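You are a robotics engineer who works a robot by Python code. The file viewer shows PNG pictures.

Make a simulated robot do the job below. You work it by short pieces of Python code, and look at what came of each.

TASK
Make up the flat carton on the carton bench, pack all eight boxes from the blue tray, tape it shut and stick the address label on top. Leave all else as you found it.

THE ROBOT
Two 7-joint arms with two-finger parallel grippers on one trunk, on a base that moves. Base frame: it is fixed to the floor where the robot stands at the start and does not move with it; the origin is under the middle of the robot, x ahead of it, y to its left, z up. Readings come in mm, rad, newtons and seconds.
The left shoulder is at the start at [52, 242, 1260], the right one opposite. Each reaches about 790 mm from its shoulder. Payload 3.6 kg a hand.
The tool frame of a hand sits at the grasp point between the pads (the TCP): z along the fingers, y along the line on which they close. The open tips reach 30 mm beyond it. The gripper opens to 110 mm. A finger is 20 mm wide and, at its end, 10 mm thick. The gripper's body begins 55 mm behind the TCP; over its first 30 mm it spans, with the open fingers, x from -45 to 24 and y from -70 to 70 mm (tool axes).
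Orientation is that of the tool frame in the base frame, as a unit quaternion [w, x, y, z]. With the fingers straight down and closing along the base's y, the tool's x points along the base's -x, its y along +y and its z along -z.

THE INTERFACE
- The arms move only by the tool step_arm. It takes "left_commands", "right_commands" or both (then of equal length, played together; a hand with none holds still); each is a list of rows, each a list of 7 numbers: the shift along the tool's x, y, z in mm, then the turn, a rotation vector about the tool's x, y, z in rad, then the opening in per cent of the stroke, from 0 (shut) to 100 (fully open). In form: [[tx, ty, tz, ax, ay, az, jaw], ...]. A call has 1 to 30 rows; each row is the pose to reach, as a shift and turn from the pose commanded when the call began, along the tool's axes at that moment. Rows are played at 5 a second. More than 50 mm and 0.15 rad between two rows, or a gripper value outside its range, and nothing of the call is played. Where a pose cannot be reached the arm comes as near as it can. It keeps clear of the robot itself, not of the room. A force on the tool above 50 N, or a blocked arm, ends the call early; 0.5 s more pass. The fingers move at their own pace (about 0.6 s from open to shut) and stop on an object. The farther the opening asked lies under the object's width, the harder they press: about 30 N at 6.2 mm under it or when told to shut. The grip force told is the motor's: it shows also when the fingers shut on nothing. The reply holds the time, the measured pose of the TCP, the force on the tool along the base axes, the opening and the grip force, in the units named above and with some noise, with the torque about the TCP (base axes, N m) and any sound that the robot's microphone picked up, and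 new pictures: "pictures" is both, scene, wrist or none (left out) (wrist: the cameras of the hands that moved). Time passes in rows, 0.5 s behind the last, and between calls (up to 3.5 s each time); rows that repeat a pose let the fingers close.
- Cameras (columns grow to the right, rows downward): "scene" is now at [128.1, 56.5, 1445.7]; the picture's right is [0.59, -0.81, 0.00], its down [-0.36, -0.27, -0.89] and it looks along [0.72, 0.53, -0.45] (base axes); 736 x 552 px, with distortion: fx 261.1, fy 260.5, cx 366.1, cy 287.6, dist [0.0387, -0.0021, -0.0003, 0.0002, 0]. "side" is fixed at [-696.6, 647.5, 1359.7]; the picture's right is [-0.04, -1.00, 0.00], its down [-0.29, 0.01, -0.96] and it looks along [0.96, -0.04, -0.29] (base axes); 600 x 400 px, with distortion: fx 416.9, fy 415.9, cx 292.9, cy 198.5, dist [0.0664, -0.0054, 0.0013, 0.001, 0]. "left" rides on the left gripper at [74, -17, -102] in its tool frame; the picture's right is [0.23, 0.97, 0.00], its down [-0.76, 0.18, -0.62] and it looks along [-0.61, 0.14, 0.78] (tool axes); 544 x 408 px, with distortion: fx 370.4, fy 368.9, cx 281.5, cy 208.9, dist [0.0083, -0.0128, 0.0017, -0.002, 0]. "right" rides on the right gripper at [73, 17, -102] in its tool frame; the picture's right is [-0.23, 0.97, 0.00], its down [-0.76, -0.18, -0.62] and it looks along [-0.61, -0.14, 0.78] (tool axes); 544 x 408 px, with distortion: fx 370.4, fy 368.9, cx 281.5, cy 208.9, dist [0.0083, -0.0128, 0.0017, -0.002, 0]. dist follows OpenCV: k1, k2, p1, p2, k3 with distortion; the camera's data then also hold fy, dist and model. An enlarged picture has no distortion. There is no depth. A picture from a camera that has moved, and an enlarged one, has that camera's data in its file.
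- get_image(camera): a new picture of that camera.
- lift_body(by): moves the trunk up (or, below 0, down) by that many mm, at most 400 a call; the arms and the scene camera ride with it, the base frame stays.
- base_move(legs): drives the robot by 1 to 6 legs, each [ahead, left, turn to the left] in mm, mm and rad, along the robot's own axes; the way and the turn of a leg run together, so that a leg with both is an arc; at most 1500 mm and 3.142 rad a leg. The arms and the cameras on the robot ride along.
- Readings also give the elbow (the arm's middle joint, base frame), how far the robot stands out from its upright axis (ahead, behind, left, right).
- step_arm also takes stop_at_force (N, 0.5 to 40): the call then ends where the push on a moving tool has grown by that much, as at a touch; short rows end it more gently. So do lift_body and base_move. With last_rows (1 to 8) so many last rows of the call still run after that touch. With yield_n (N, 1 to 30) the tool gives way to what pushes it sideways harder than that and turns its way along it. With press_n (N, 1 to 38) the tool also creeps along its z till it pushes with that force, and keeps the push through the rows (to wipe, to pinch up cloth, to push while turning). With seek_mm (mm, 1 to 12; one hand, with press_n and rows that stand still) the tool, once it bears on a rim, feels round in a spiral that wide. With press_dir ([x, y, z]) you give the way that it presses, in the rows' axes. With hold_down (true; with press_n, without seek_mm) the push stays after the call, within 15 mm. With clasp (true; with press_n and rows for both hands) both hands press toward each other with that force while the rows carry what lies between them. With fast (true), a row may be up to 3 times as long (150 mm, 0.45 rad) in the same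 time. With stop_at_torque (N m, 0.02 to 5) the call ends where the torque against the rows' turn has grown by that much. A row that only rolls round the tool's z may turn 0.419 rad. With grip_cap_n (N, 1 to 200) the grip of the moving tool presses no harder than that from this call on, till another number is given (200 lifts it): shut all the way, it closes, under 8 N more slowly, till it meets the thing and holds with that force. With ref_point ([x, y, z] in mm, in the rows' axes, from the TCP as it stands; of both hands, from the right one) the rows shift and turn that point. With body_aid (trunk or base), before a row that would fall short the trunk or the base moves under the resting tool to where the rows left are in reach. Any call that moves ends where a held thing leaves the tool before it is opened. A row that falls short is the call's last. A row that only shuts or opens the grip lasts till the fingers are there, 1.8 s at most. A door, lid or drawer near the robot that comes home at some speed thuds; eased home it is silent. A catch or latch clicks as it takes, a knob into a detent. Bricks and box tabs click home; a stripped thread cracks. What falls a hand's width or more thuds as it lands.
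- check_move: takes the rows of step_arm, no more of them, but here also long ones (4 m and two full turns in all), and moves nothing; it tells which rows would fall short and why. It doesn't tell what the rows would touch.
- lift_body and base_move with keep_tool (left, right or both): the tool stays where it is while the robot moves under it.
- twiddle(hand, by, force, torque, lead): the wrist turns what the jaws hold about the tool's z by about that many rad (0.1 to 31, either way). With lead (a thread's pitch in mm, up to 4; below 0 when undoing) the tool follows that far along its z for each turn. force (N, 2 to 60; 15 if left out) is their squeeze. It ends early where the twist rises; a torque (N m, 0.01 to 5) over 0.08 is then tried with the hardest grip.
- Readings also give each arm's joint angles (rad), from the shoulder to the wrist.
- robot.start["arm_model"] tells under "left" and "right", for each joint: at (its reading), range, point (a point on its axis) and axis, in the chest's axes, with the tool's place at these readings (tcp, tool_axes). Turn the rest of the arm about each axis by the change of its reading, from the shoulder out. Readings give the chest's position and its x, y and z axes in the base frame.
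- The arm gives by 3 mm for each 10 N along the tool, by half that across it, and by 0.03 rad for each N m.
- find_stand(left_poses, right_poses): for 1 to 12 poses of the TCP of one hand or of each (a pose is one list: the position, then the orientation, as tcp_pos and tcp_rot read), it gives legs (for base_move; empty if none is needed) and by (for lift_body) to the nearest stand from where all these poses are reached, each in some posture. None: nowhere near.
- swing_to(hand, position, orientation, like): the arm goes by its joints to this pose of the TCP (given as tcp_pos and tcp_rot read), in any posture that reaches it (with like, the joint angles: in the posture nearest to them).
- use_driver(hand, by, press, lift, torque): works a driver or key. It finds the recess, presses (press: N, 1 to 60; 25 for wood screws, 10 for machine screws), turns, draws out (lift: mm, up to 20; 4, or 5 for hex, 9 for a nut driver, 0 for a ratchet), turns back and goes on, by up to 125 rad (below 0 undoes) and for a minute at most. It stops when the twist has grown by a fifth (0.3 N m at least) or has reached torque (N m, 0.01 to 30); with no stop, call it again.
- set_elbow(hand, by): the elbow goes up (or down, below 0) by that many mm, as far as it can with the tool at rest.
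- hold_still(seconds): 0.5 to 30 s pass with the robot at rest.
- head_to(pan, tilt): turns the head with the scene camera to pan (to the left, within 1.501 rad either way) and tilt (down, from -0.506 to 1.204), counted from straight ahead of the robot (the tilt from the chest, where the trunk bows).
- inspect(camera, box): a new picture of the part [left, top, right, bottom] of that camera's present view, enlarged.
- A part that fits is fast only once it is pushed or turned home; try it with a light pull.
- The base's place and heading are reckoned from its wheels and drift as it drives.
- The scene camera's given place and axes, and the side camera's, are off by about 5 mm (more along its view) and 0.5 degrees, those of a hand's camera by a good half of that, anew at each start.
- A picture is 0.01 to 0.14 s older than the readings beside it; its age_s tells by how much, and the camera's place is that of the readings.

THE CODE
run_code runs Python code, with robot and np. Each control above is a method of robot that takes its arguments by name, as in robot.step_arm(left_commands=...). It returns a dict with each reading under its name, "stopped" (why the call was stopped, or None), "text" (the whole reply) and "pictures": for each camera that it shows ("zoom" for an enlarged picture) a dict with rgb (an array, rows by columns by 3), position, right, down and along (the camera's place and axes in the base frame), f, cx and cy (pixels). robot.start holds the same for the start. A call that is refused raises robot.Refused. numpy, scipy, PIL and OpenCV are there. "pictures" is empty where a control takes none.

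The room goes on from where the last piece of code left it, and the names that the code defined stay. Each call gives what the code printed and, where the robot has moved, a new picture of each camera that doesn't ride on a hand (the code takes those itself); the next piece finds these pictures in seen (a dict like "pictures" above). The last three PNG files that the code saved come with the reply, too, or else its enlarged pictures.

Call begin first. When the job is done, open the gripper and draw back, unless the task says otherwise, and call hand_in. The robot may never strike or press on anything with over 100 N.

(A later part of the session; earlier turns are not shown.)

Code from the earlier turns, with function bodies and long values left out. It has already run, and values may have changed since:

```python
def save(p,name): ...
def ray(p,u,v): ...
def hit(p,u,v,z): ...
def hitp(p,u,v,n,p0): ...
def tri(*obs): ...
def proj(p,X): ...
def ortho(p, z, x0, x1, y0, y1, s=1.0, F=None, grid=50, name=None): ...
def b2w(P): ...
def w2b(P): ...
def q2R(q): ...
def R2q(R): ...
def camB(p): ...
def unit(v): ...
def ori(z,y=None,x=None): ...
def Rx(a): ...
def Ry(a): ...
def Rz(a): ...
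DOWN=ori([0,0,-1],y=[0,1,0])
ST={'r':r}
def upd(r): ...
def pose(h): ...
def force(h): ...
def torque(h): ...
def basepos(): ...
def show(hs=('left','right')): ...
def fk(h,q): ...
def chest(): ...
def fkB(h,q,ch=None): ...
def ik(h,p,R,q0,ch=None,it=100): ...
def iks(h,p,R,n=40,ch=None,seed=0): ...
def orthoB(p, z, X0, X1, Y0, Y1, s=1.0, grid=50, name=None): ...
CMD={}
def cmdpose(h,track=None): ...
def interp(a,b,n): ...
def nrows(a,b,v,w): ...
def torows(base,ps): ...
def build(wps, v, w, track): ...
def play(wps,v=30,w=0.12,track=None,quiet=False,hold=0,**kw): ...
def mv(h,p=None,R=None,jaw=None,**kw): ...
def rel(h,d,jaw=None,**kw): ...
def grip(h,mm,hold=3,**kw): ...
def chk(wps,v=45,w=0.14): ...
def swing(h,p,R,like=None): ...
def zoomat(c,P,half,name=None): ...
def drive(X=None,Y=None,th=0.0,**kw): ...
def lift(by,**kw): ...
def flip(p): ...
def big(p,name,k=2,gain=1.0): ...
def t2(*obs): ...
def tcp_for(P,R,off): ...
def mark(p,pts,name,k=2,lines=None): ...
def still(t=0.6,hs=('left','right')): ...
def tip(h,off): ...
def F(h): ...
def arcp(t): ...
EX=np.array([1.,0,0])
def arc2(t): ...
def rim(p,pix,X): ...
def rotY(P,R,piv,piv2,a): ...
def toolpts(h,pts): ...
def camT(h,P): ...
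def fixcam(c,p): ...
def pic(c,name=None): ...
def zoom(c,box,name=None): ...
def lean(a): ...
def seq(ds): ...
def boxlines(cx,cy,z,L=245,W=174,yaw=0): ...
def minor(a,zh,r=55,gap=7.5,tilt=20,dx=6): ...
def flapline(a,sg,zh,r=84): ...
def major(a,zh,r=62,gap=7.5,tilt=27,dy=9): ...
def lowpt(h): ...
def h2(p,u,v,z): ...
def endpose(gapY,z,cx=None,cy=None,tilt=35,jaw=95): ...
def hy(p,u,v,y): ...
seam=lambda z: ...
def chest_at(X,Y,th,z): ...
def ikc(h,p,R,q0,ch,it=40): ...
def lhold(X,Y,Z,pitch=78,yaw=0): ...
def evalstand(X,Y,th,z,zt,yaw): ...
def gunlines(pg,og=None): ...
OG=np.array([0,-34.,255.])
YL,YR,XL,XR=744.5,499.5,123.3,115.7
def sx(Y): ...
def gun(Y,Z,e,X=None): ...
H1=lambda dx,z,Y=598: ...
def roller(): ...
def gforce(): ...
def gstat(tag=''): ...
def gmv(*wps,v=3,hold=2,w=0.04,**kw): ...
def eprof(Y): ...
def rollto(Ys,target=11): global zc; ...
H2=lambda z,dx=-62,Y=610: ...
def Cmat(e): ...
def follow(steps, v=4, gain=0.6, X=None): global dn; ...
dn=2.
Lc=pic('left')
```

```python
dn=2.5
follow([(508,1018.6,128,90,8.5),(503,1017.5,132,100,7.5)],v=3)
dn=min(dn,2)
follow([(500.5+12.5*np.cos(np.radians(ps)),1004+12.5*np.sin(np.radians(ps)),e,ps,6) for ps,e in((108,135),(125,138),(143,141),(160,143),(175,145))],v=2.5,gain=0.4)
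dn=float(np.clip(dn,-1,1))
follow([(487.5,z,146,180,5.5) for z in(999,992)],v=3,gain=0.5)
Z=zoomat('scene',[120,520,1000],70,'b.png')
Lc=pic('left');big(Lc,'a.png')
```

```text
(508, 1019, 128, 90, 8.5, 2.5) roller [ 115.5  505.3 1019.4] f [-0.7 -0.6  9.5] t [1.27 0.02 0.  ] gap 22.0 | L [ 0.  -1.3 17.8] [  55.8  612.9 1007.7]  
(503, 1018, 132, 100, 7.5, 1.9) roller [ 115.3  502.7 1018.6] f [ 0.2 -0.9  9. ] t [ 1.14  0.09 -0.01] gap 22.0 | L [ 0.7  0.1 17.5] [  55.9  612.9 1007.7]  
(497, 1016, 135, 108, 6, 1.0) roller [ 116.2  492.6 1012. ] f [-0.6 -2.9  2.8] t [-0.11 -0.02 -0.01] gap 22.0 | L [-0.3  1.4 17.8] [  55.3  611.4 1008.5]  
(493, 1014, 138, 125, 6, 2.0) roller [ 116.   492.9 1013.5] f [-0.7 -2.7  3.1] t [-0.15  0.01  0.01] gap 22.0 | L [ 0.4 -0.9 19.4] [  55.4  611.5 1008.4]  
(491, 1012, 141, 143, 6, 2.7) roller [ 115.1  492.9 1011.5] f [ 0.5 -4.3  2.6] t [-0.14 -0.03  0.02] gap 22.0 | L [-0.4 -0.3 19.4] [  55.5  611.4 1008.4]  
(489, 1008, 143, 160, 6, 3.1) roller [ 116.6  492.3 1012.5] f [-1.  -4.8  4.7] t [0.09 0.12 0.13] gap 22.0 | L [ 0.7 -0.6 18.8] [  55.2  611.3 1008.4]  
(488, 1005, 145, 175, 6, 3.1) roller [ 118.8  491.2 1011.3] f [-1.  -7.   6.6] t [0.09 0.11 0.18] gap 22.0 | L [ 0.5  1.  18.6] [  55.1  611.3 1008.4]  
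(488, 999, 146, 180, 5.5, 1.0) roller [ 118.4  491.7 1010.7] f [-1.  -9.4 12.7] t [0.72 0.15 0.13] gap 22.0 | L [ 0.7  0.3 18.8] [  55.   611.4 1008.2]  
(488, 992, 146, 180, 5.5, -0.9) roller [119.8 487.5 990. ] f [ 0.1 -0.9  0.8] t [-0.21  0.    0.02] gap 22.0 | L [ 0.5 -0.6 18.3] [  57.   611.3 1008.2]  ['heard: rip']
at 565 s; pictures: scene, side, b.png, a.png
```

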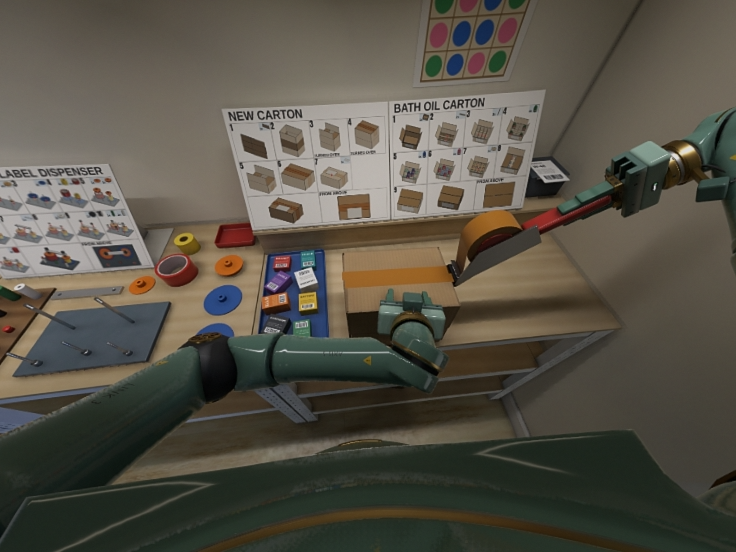

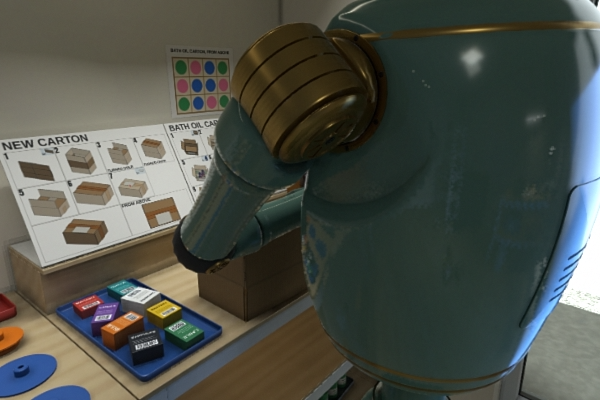

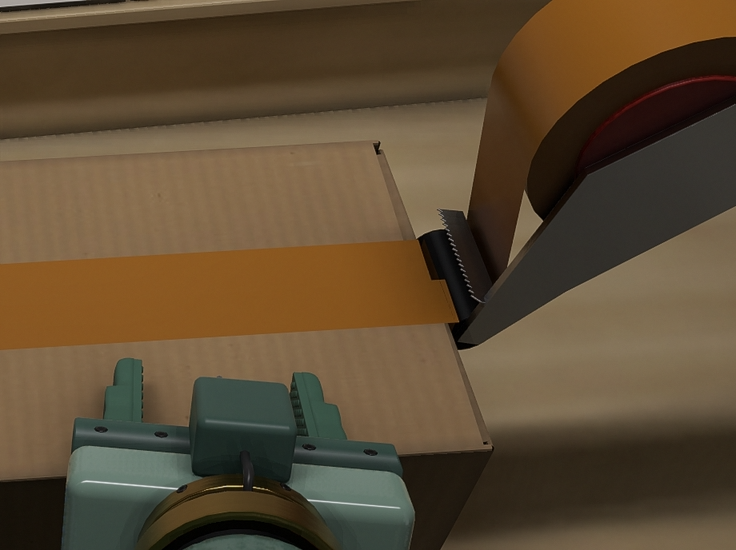

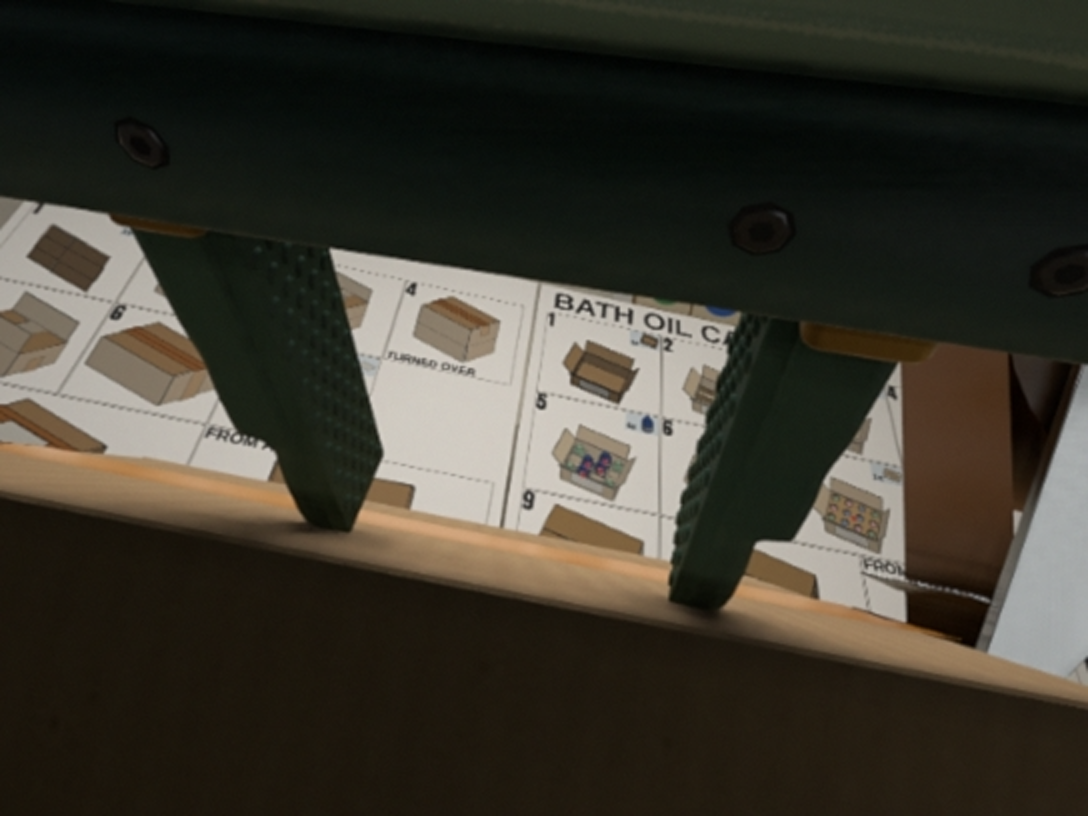

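```python
dn=1.5
follow([(487.5,992,146,180,5.5)]*3,v=3,gain=0.7)
follow([(487.5,z,146,180,5.5) for z in(987,981,975,969,963,957,951)],v=3,gain=0.6)
show(('right',))
Z=zoomat('scene',[120,520,1000],70,'b.png')
```

```text
(488, 992, 146, 180, 5.5, 1.5) roller [118.3 487.2 992.6] f [ 0.5 -2.5  0.6] t [-0.51 -0.01  0.03] gap 22.0 | L [ 0.2  0.1 19.2] [  57.1  611.  1008.1]  
(488, 992, 146, 180, 5.5, 3.5) roller [118.6 486.5 991.3] f [-0.1 -4.   0.5] t [-0.72  0.    0.03] gap 22.0 | L [-0.3  0.4 19.3] [  57.   611.  1008.1]  
(488, 992, 146, 180, 5.5, 4.5) roller [118.9 488.2 992.2] f [-0.8 -4.7 -0.6] t [-0.85  0.01  0.05] gap 22.0 | L [-0.   0.8 19.1] [  57.   610.8 1008.1]  
(488, 987, 146, 180, 5.5, 5.1) roller [118.1 488.  988.6] f [-0.6 -5.4  0.8] t [-0.92 -0.02  0.01] gap 22.0 | L [-0.3  0.2 19.7] [  57.   610.8 1008.1]  
(488, 981, 146, 180, 5.5, 5.1) roller [119.  487.3 982.2] f [-0.1 -5.6  0.2] t [-0.85 -0.03  0.03] gap 22.0 | L [ 0.3 -0.6 19.7] [  57.   610.8 1008.1]  ['heard: rip']
(488, 975, 146, 180, 5.5, 5.1) roller [118.5 488.  975.5] f [ 0.1 -5.7  0.6] t [-0.85  0.02  0.06] gap 22.0 | L [ 0.2 -0.2 18.5] [  57.   610.8 1008.1]  
(488, 969, 146, 180, 5.5, 5.0) roller [119.8 487.6 970. ] f [ 0.2 -6.   1.4] t [-0.86 -0.02  0.04] gap 22.0 | L [-0.1  0.1 19.4] [  56.9  610.7 1008.1]  
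(488, 963, 146, 180, 5.5, 4.7) roller [119.3 487.4 963.6] f [-0.4 -3.9  0.5] t [-0.75 -0.02  0.04] gap 22.0 | L [-0.   1.2 18.9] [  57.   610.8 1008.1]  ['heard: rip']
(488, 957, 146, 180, 5.5, 5.7) roller [119.2 489.5 957.3] f [-0.2 -4.9  0.2] t [-0.81  0.03  0.06] gap 22.0 | L [ 0.4 -0.3 19.2] [  56.9  610.7 1008.1]  
(488, 951, 146, 180, 5.5, 6.0) roller [118.5 487.8 952.3] f [ 0.1 -4.2  0.5] t [-0.86 -0.03  0.06] gap 22.0 | L [ 0.3  0.1 19.5] [  56.9  610.8 1008.1]  
R p [ 115.8  304.1 1132.4] z [ 0.01  0.8  -0.6 ] y [0.01 0.6  0.8 ] F [ 0.1 -4.2 -3.7] T [-1.36 -0.02  0.06] gap 22.0 gf 29.8 elb [-153.  264. 1215.] q [ 0.86  0.86 -0.3   0.94  2.73 -2.48  0.94]
right joints allow a turn about the tool's z of: [2.269, -4.189]
at 575 s; pictures: scene, side, b.png
```

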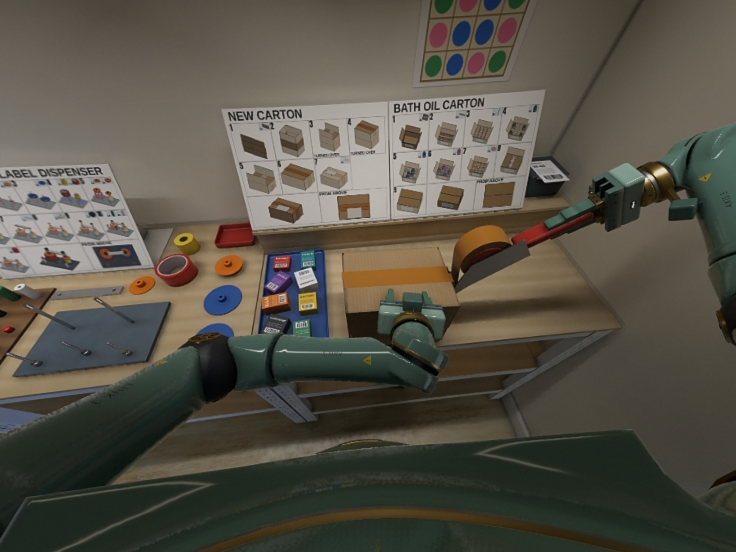

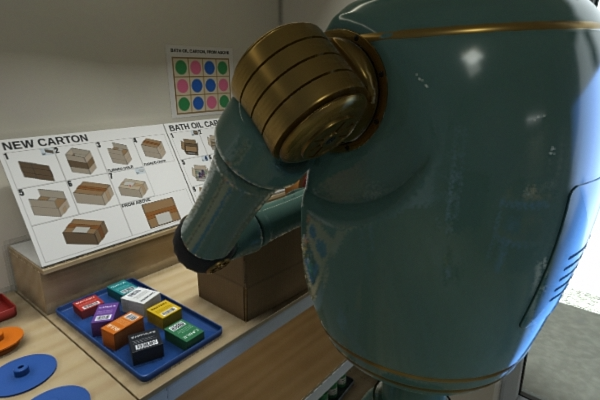

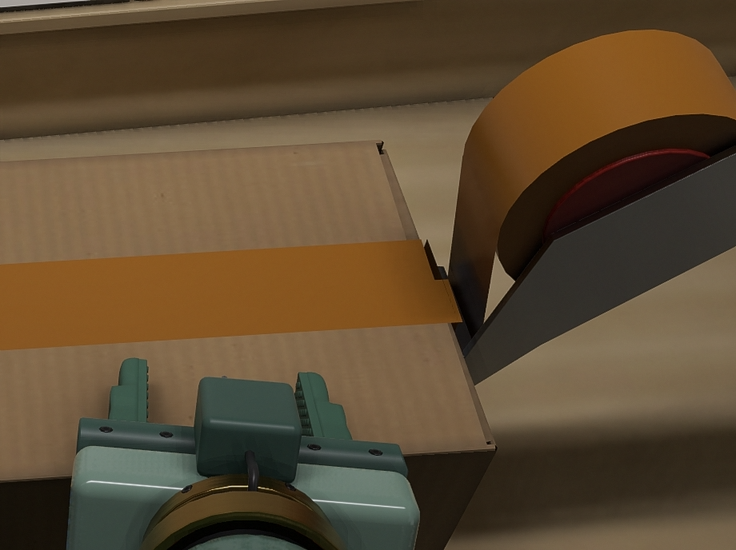

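```python
follow([(487.5,z,146,180,5.5) for z in(945,939)],v=3,gain=0.6)
BT=np.array([0,26,-11.5])
def blade():
    p,R=pose('right');return p+R@(OG+BT)
print(blade())
def gunb(Yb,Zb,e,X):
    R_=Rx(e-90)@DOWN;return tcp_for([X,Yb,Zb],R_,OG+BT),R_
pc_,Rc_=CMD['right'];bc=pc_+Rc_@(OG+BT);print('cmd blade',bc)
Xc=bc[0]
for e,Yb,Zb in((141,505,965),(136,506,965),(131,506,965),(126,506,965),(121,506,965),(116,506,965)):
    play({'right':[gunb(Yb,Zb,e,Xc)]},v=3,w=0.03,track=True,hold=2,quiet=True);gstat((e,blade().round(1)))
    if np.linalg.norm(gforce()[0])>10 or ('heard' in ST['r']['text'] and 'rip' not in ST['r']['text']): break
Z=zoomat('scene',[120,520,1000],70,'b.png')
```

```text
(488, 945, 146, 180, 5.5, 6.8) roller [119.1 487.  947. ] f [ 0.3 -5.2  0.9] t [-0.85  0.04  0.04] gap 22.0 | L [ 0.2 -0.6 18.8] [  56.9  610.8 1008.1]  
(488, 939, 146, 180, 5.5, 7.0) roller [117.3 488.6 942.6] f [ 0.3 -6.8  0.6] t [-0.95 -0.02  0.02] gap 22.0 | L [-0.7  0.2 19.3] [  56.9  610.7 1008.1]  
[117.53 495.06 970.33]
cmd blade [115.7  506.66 978.28]
(141, array([118.2, 496.7, 958.6])) roller [118.  488.2 931.5] f [ 0.2 -3.3 -0.5] t [-0.56 -0.02  0.02] gap 22.0 | L [ 0.5 -0.1 18. ] [  56.9  611.  1008.1]  
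(136, array([119.9, 498.1, 959. ])) roller [119.7 487.4 932.7] f [ 0.5 -2.4 -0.8] t [-0.55 -0.06 -0.02] gap 22.0 | L [ 0.  -0.6 18.8] [  57.   611.  1008.1]  
(131, array([118.5, 495.4, 961.4])) roller [118.3 482.5 936.1] f [ 0.7 -8.   3.1] t [-0.67 -0.02  0.05] gap 22.0 | L [-0.4  0.7 19.3] [  56.2  611.1 1008.1]  
(126, array([120.2, 493.3, 961.1])) roller [120.  478.  937.2] f [ 0.9 -8.8  3.7] t [-0.83 -0.04  0.05] gap 22.0 | L [ 0.4  0.1 18.7] [  56.2  611.1 1008.1]  
(121, array([118.2, 493. , 962.2])) roller [117.9 475.7 939.6] f [ 0.9 -7.7  5.5] t [-0.77 -0.04  0.1 ] gap 22.0 | L [-0.1  0.5 18.7] [  56.2  611.2 1008.1]  
(116, array([119.9, 493.1, 963.6])) roller [119.6 473.8 942.7] f [ 0.3 -9.4  8. ] t [-0.81  0.04  0.03] gap 22.0 | L [ 0.1 -0.1 18.4] [  55.9  611.  1008.1]
at 588 s; pictures: scene, side, b.png
```

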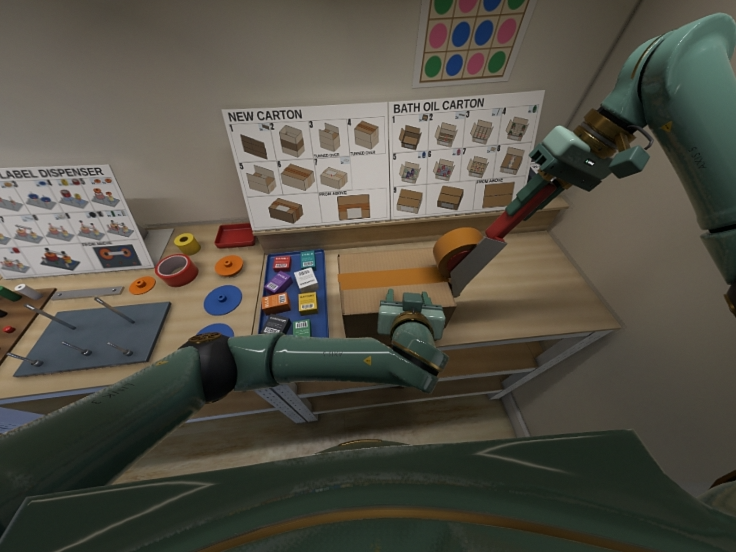

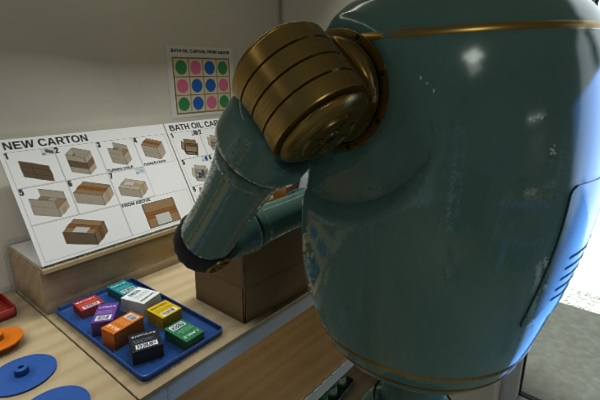

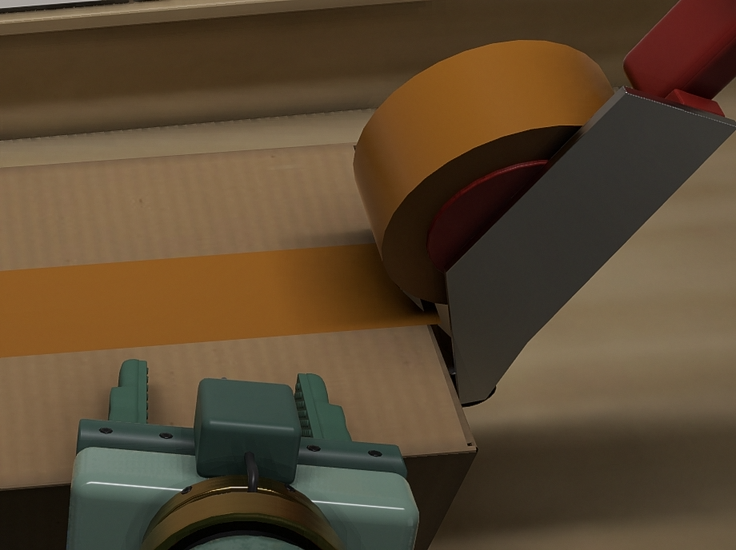

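```python
gmv((478,940,124,118),(476,937,130,118),v=3);gstat('eased')
rel('left',[0,0,8],v=2,track=True,hold=3,quiet=True);gstat('left up')
rel('left',[-40,0,60],v=12,quiet=True)
Z=zoomat('scene',[120,600,1000],90,'a.png')
r=upd(robot.base_move(legs=[[-20,-130,0]],keep_tool='right'));print(basepos(),r['stopped']);CMD.pop('left');gstat('moved');show()
Z=zoomat('scene',[120,480,960],60,'b.png')
```

```text
eased roller [120.1 471.  933.8] f [-0.5  0.7  0. ] t [0.01 0.01 0.01] gap 22.0 | L [ 2.  -0.3 18. ] [  55.5  613.2 1007.4]  
left up roller [121.  469.9 934.5] f [ 0.7 -0.3 -0.1] t [ 0.01 -0.    0.02] gap 22.0 | L [-0.2  0.9  2.1] [  57.8  612.8 1009.7]  
[-378.1   611.63   -0.02] None
moved roller [120.9 470.4 934.9] f [-0.4  1.1 -0.1] t [0.03 0.02 0.02] gap 22.0 | L [ 0.3  0.7 -0.4] [   8.1  483.1 1046.3]  
L p [ -11.6  487.3 1070.7] z [ 0.83 -0.18 -0.53] y [0.21 0.98 0.  ] F [ 0.3  0.7 -0.4] T [-0.01 -0.01  0.01] gap 59.9 gf 0.0 elb [-130.  803. 1105.] q [ 0.76 -0.05 -1.51  1.87  0.46 -2.14  2.05]
R p [ 119.3  336.6 1154.6] z [ 0.01  0.63 -0.78] y [0.01 0.78 0.63] F [-0.4  1.1 -4.3] T [-0.4   0.03  0.02] gap 22.0 gf 29.2 elb [-147.  179. 1183.] q [ 0.85  0.66 -0.36  1.47  2.33 -2.26  1.31]
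at 602 s; pictures: scene, side, a.png, b.png
```

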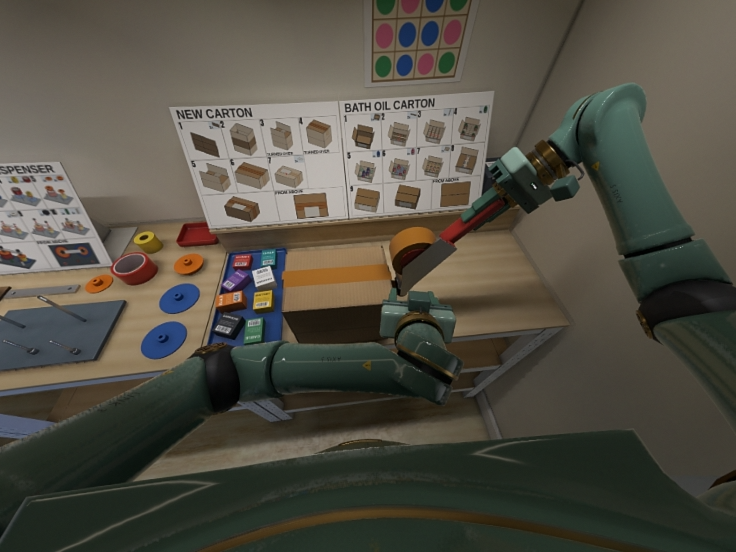

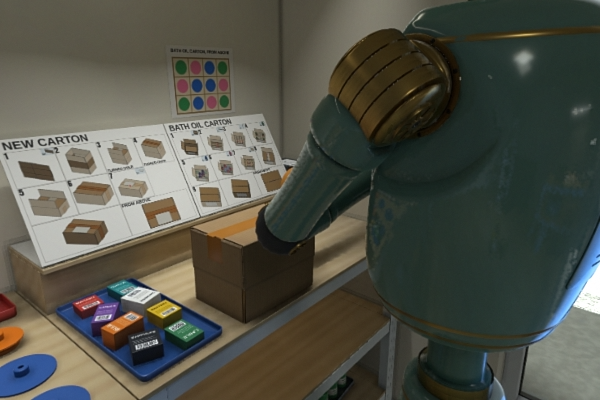

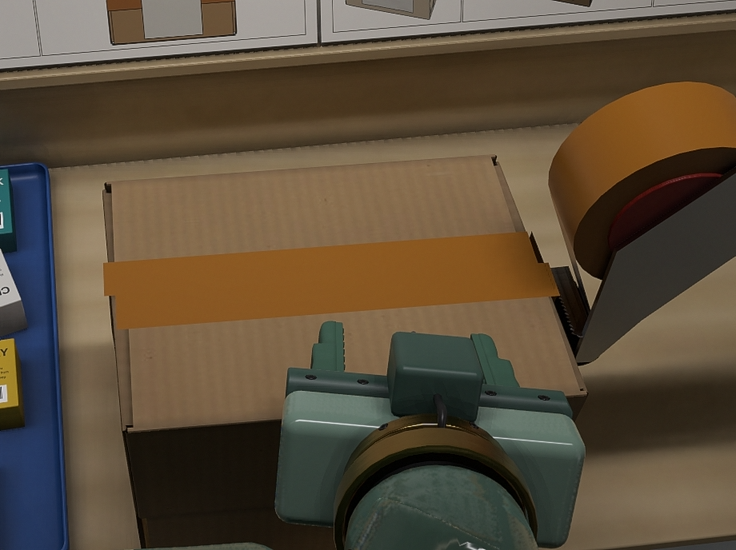

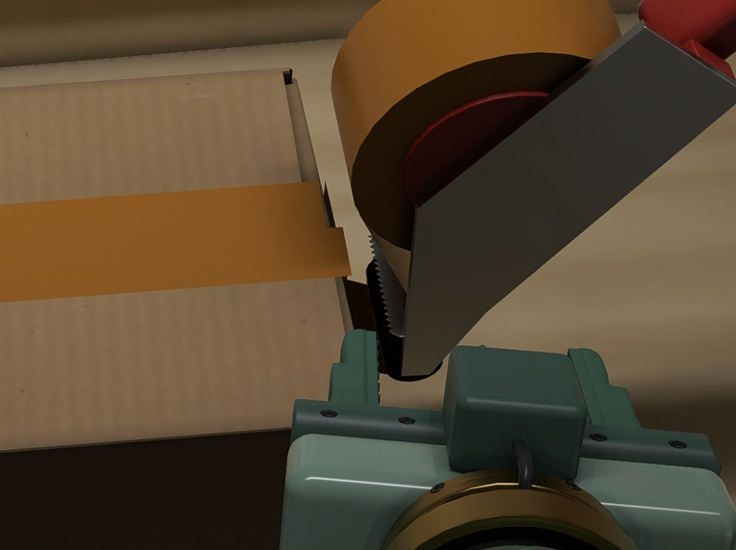

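```python
W={'left':[([-40,470,1060],Rz(-5)@Ry(-40)@DOWN,100),([-35,455,1000],Rz(0)@Ry(-32)@DOWN,100)]}
chk(W);play(W,v=12,hold=1)
La=pic('left');big(La,'a.png',gain=1.3)
Lb=zoomat('left',[120,495,955],85);big(Lb,'b.png',gain=1.5)
```

```text
every row is in reach
L p [-35.7 453.7 999.7] z [ 0.53  0.   -0.85] y [-0.  1. -0.] F [ 0.3  0.3 -1. ] T [ 0.04 -0.01  0.03] gap 110.0 gf 0.1 elb [-146.  738. 1111.] q [ 0.73 -0.26 -1.43  1.51  0.9  -2.25  2.27]
left joints allow a turn about the tool's z of: [5.585, 0.0]
at 604 s; pictures: scene, side, a.png, b.png
```

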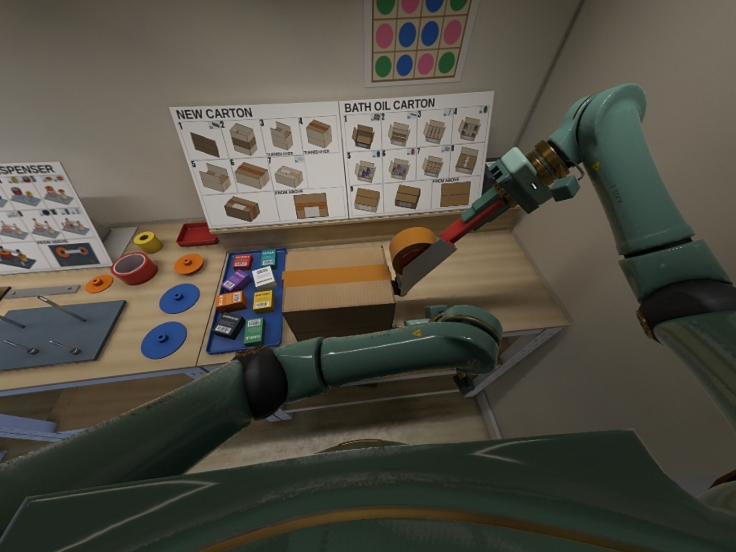

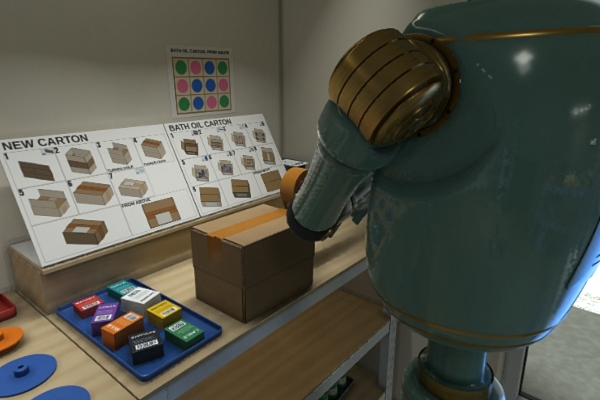

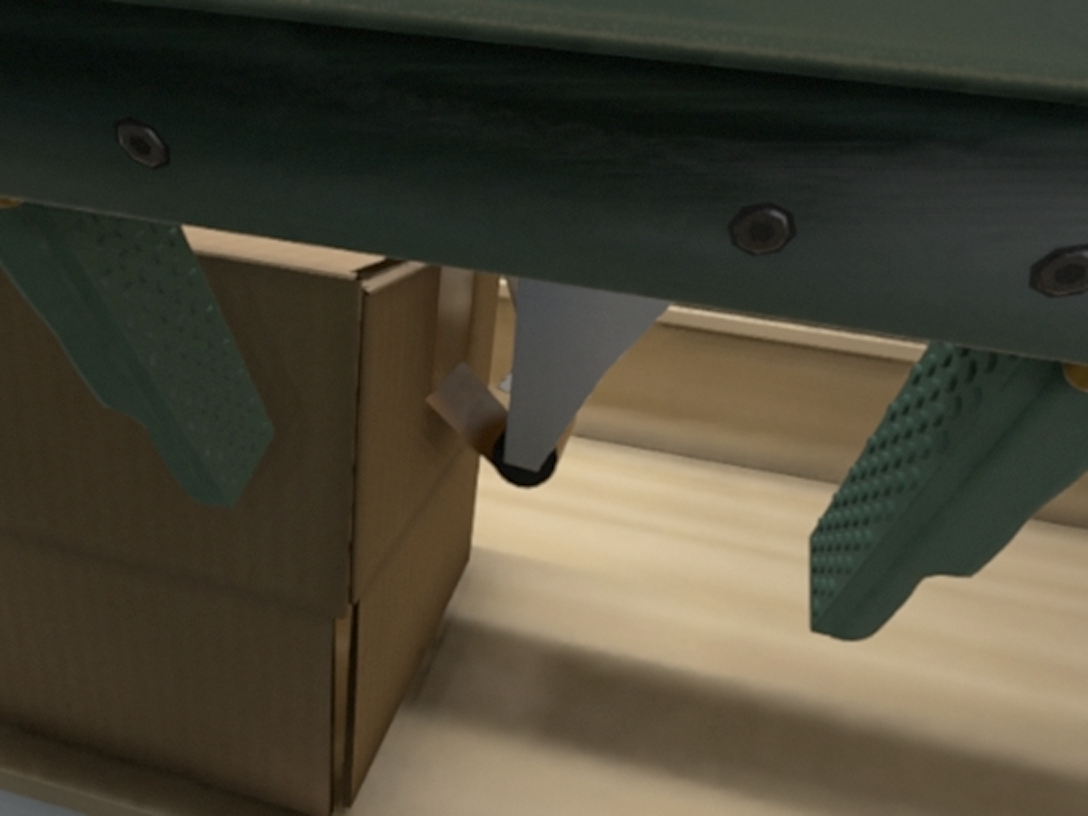

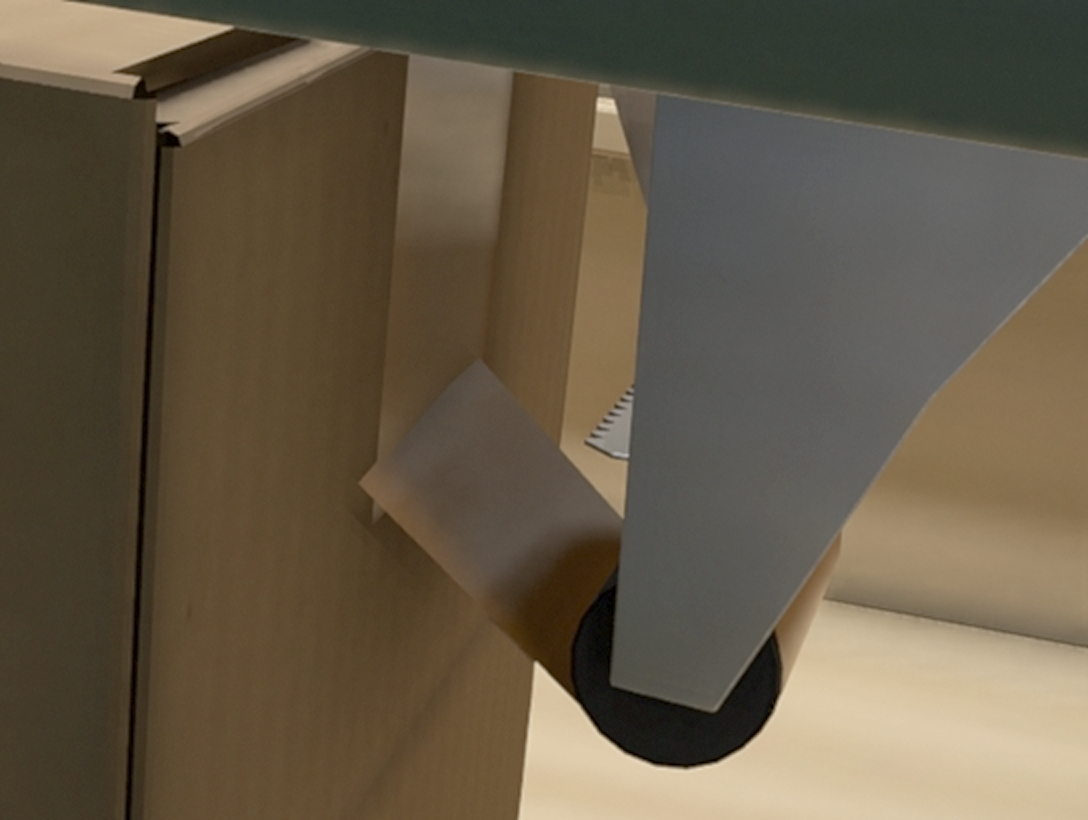

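```python
mv('left',[-45,430,1030],Rz(8)@Ry(-40)@DOWN,v=12,hold=1)
Lc=zoomat('left',[120,495,985],100);big(Lc,'b.png',gain=1.5)
pg=pose('right');print(roller(),blade())
def hx(p,u,v,x): return hitp(p,(u-.5)/2,(v-.5)/2,EX,[x,0,0])
print('root',hx(Lb,360,485,95),hx(Lb,479,359,143),'tape low',hx(Lb,373,524,93),'blade',hx(Lb,586,443,95),'roller',hx(Lb,677,672,94))
print('corner',hx(Lb,178,143,30),hx(Lb,140,800,30))
def gunlines(pg):
    p,R=pg;L=[]
    for x in(25,):
        L.append([p+R@(OG+[x,12*np.cos(t),12*np.sin(t)]) for t in np.linspace(0,2*np.pi,17)])
        L.append([p+R@(OG+[x,60+53.5*np.cos(t),-104+53.5*np.sin(t)]) for t in np.linspace(0,2*np.pi,33)])
    L.append([p+R@(OG+[x,26,-11.5]) for x in(-25,25)])
    return L
mark(Lc,None,'a.png',lines=gunlines(pg))
```

```text
L p [ -44.   430.7 1030.6] z [ 0.64  0.09 -0.77] y [-0.14  0.99  0.  ] F [ 0.5 -0.2  0.1] T [ 0.02  0.03 -0.02] gap 110.0 gf 0.0 elb [-114.  702. 1171.] q [ 0.99 -0.39 -1.66  1.42  1.21 -2.4   2.74]
left joints allow a turn about the tool's z of: [5.76, 0.0]
[120.37 470.31 934.59] [120.65 483.3  959.88]
root [ 95.   510.47 951.37] [143.   510.3  952.71] tape low [ 93.   507.99 947.83] blade [ 95.   485.25 961.17] roller [ 94.   471.77 936.66]
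corner [  30.    507.89 1003.37] [ 30.   508.43 944.25]
at 606 s; pictures: scene, side, b.png, a.png
```

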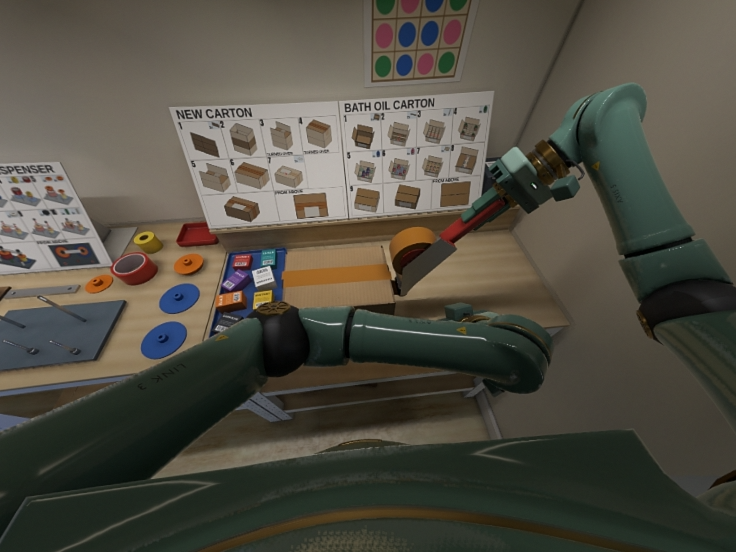

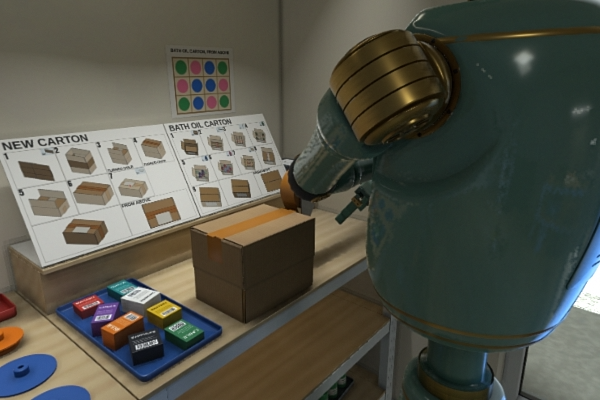

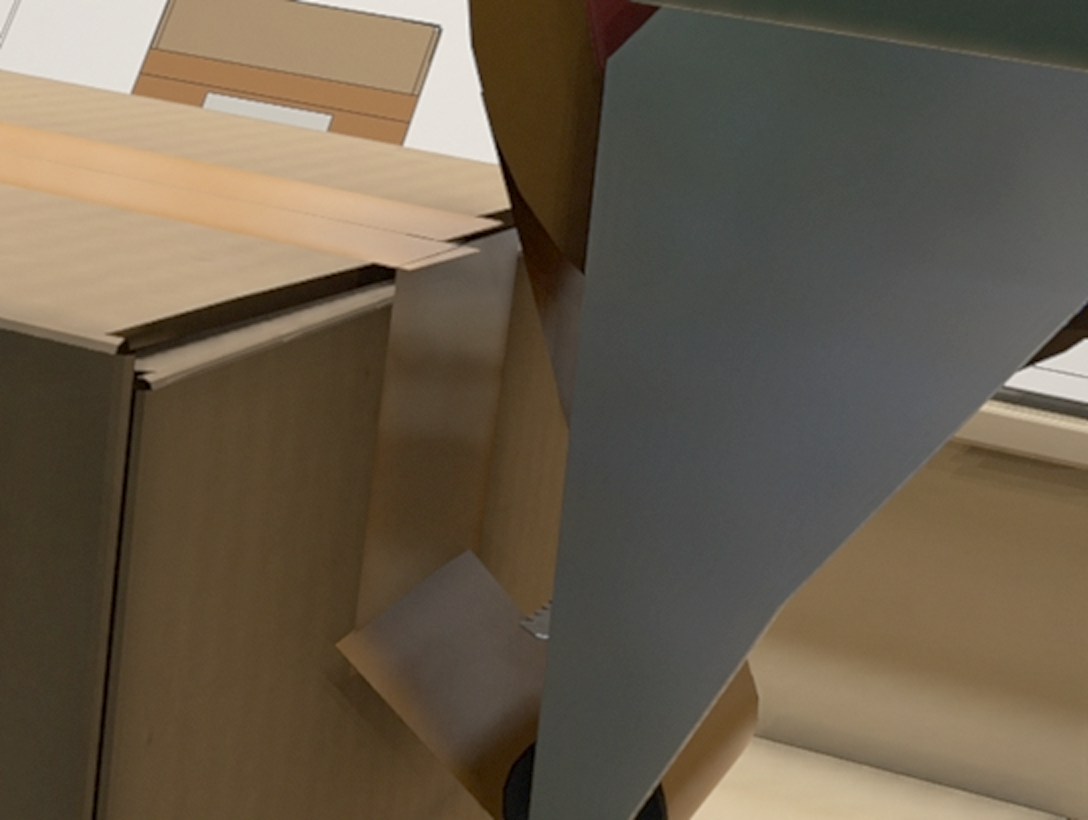

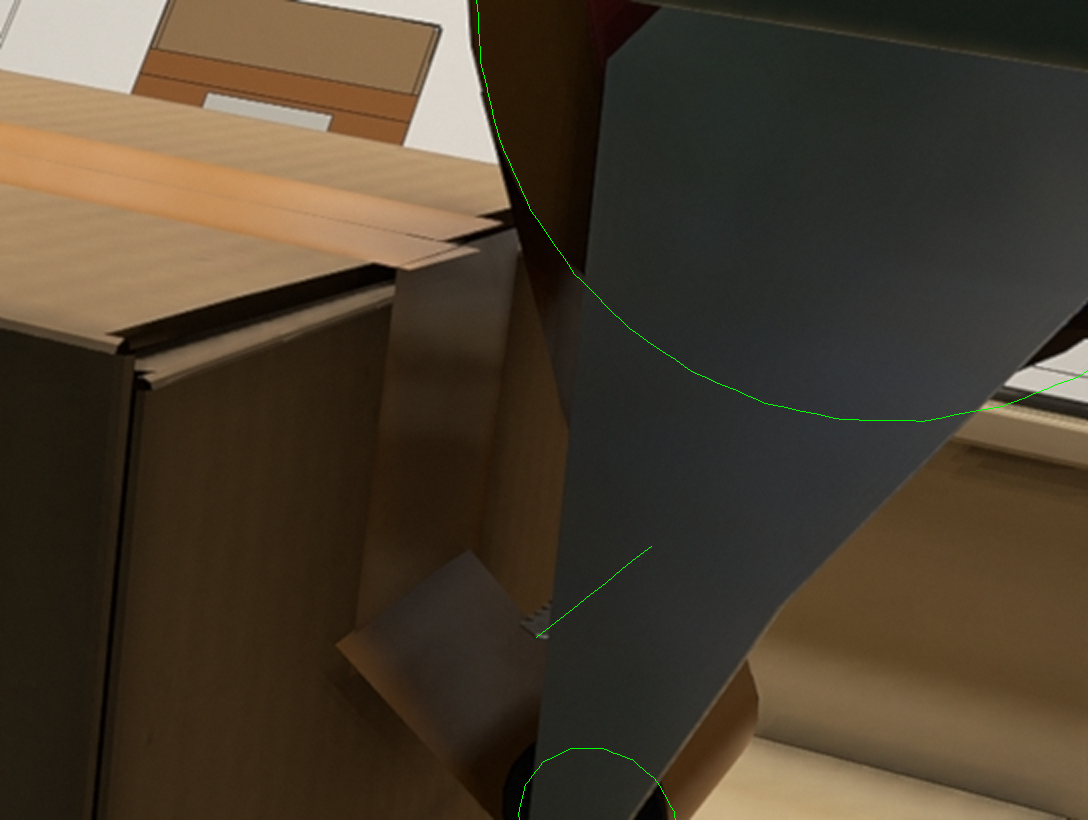

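```python
OG=np.array([0,-32.8,254.])
YR=508.;YL=753.
H2=lambda z,dx=-62,Y=585:lhold(sx(Y)+dx,Y,z,58,-12)
play({'left':[([-45,480,1075],Rz(-5)@Ry(-50)@DOWN,55),(*H2(1035),55),(*H2(1012),55)]},v=14,hold=2,quiet=True)
for i in range(12):
    if F('left')[2]>17: break
    rel('left',[0,0,-1.5],track=True,hold=2,quiet=True)
gstat('held')
CMD['right']=pose('right')
for e,Yb,Zb in((126,492,968),(120,500,969),(120,504,969),(120,507,969),(120,510,969),(120,513,969),(120,516,969),(120,519,969)):
    play({'right':[gunb(Yb,Zb,e,119)]},v=3,w=0.03,track=True,hold=2,quiet=True);gstat((e,Yb,blade().round(1)))
    if np.linalg.norm(gforce()[0])>6 or ('heard' in ST['r']['text'] and 'rip' not in ST['r']['text']): break
Z=zoomat('scene',[120,520,1000],60,'b.png')
```

```text
held roller [120.7 470.9 936. ] f [-0.9 -0.1  0. ] t [-0.02 -0.02 -0.03] gap 22.0 | L [ 0.4  0.8 -0.1] [ -28.5  471.4 1022.9]  
(126, 492, array([117.9, 492.5, 967.8])) roller [117.9 478.3 943.2] f [-0.2  1.4  0.2] t [ 0.01 -0.01 -0.01] gap 22.0 | L [0.7 0.1 0.3] [ -28.6  471.4 1023. ]  
(120, 500, array([119.7, 500.4, 968.9])) roller [119.8 483.7 945.9] f [-1.2 -1.1  0. ] t [-0.    0.02 -0.01] gap 22.0 | L [-0.2 -0.3  0.2] [ -28.5  471.4 1022.9]  
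(120, 504, array([120.1, 503.5, 970.7])) roller [120.2 486.8 947.7] f [ 0.4 -0.7  0.5] t [-0.   -0.01  0.05] gap 22.0 | L [ 0.3 -0.  -1.2] [ -28.4  471.5 1022.9]  
(120, 507, array([118.6, 506.4, 970.3])) roller [118.6 489.6 947.3] f [-0.1 -0.9  0.9] t [-0.02  0.01  0.02] gap 22.0 | L [-0.8 -0.  -0.7] [ -28.6  471.4 1022.9]  
(120, 510, array([118.8, 510.5, 970. ])) roller [118.8 493.8 947. ] f [0.2 0.3 0.7] t [0.01 0.   0.01] gap 22.0 | L [-0.4 -0.5 -0.1] [ -28.4  471.5 1022.9]  
(120, 513, array([118.1, 512.4, 969.7])) roller [118.1 495.7 946.7] f [-0.2 -0.7  0.9] t [0.01 0.03 0.03] gap 22.0 | L [ 0.7 -0.6  0.2] [ -28.5  471.4 1022.9]  
(120, 516, array([118.4, 516.7, 970. ])) roller [118.4 500.  947. ] f [-0.6 -0.2  0.9] t [ 0.01 -0.01  0.03] gap 22.0 | L [ 0.   0.3 -0.2] [ -28.6  471.5 1023. ]  
(120, 519, array([119.2, 519.2, 970.6])) roller [119.2 502.5 947.6] f [ 0.1 -1.3  0.3] t [-0.   -0.01 -0.03] gap 22.0 | L [ 0.3  0.1 -0.4] [ -28.5  471.4 1023. ]
at 627 s; pictures: scene, side, b.png
```

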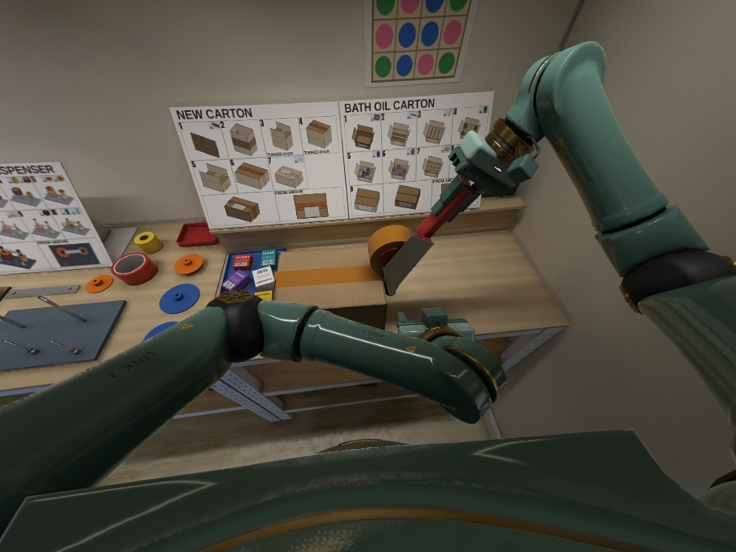

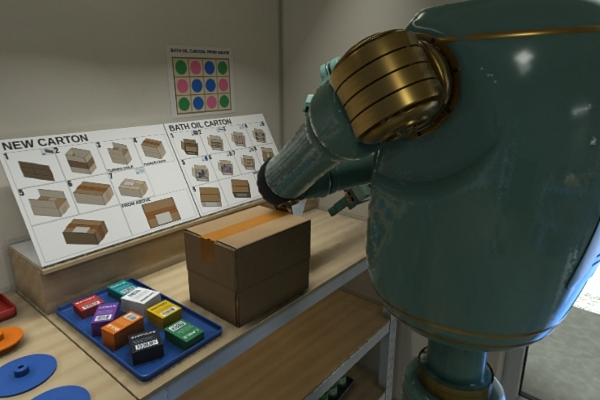

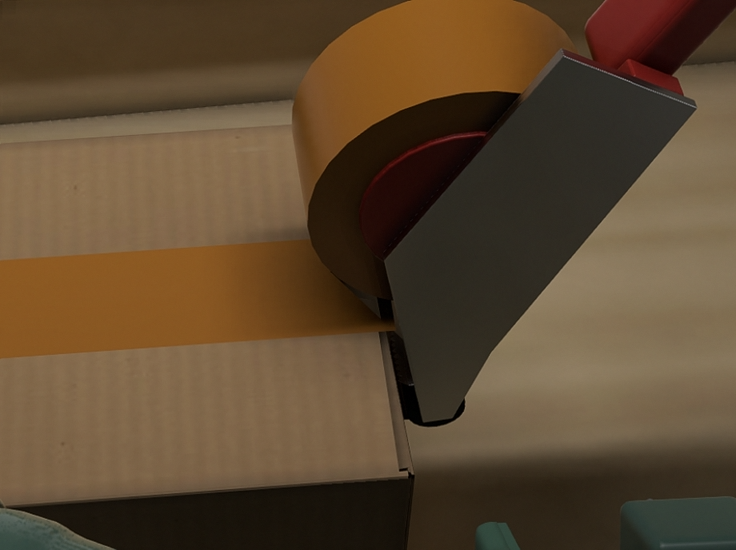

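```python
play({'right':[gunb(500,969,120,119),gunb(492,966,122,119)]},v=1.5,w=0.03,track=True,hold=3,quiet=True);gstat('back')
_play=play
def play(wps,**kw):
    q=kw.get('quiet');r=_play(wps,**kw)
    if q and not r['stopped'] and ('out of reach' in r['text'] or 'short by' in r['text']):
        print('!!! FELL SHORT');show(tuple(wps))
    return r
show(('left',))
W={'left':[([-50,520,1085],Rz(-12)@Ry(-45)@DOWN,55),([-20,600,1080],Rz(-12)@Ry(-55)@DOWN,55),(*H2(1035),55)]}
chk(W)
La=pic('left');big(La,'a.png',gain=1.3)
```

```text
back roller [118.9 475.4 942.9] f [ 0.4  0.8 -0.7] t [-0.01  0.03 -0.02] gap 22.0 | L [-0.1  0.1  0.3] [ -28.5  471.4 1023. ]  
L p [ -44.5  472.4 1050.3] z [ 0.75 -0.05 -0.66] y [ 0.06  1.   -0.  ] F [-0.1  0.1  0.3] T [-0.01 -0.01  0.02] gap 61.2 gf 0.0 elb [ -88.  752. 1170.] q [ 1.03 -0.21 -1.74  1.76  1.12 -2.45  2.72]
right joints allow a turn about the tool's z of: [1.92, -4.887]
left hand would fall short: row 1, 2, 3, 4, 5, 6 (row 1: the arm would meet the robot's body; short by 26.0 mm and 0.07 rad; another posture of the arm reaches the last pose; with body_aid the robot looks for a place from which the rows are in reach)
at 632 s; pictures: scene, side, a.png
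```

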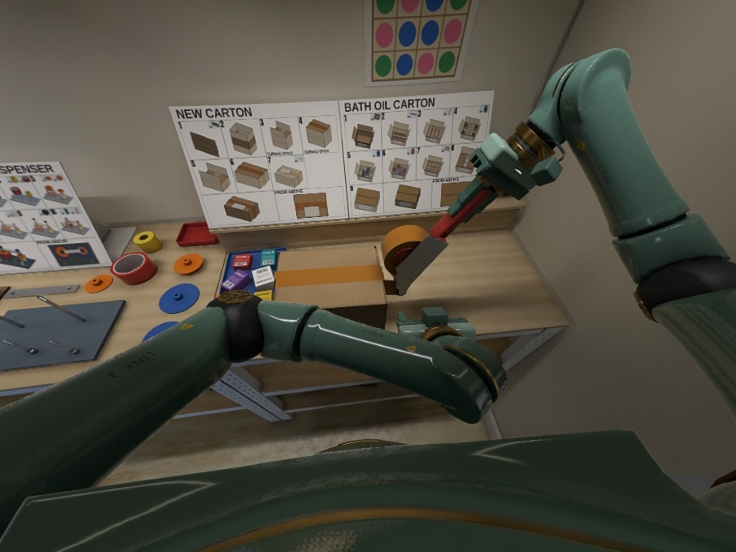

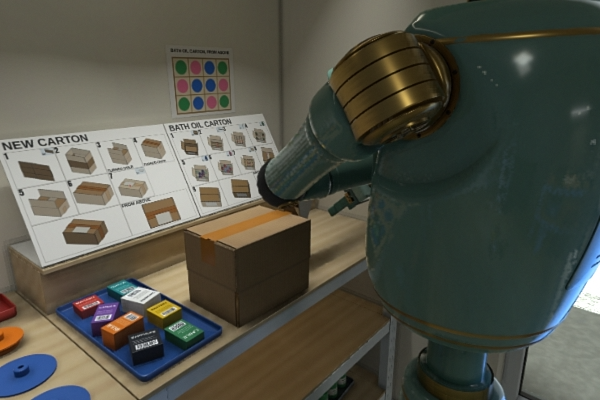

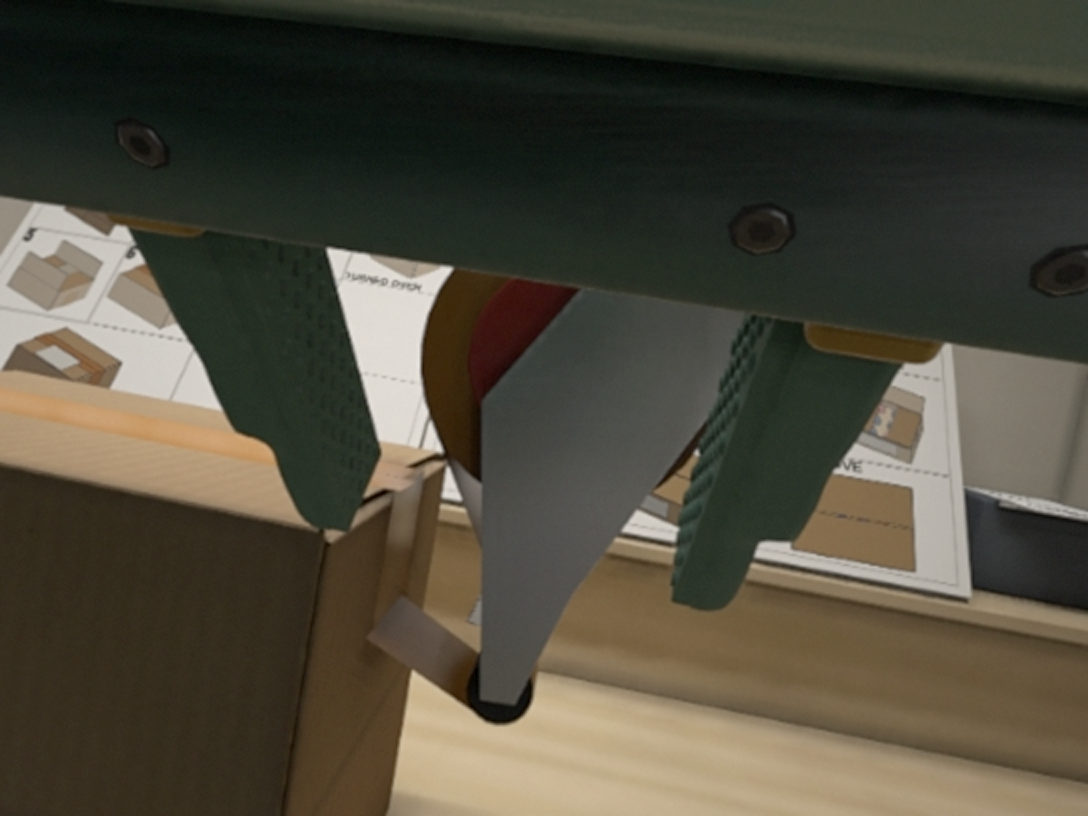

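```python
r=upd(robot.base_move(legs=[[-60,0,0]],keep_tool='both'));print(basepos(),r['stopped']);CMD.clear();gstat()
mv('left',[-10,560,1130],Rz(-12)@Ry(-10)@DOWN,jaw=100,v=15,hold=1)
La=pic('left');big(La,'a.png',gain=1.2)
orthoB(La,1008,0,260,460,800,3,grid=20,name='b.png');
```

```text
[-435.75  610.46   -0.01] None
 roller [119.1 475.  942.6] f [-0.1 -0.1  0.4] t [0.01 0.01 0.  ] gap 22.0 | L [0.7 0.1 0.3] [ -29.6  471.1 1022.4]  
L p [ -10.8  560.7 1129.5] z [ 0.17 -0.04 -0.98] y [0.21 0.98 0.  ] F [-0.4  0.6 -0.7] T [0.03 0.03 0.03] gap 110.0 gf 0.0 elb [ -92.  849. 1261.] q [ 1.35  0.1  -1.34  1.65  1.89 -2.15  2.01]
left joints allow a turn about the tool's z of: [5.236, -1.047]
at 637 s; pictures: scene, side, a.png, b.png
```

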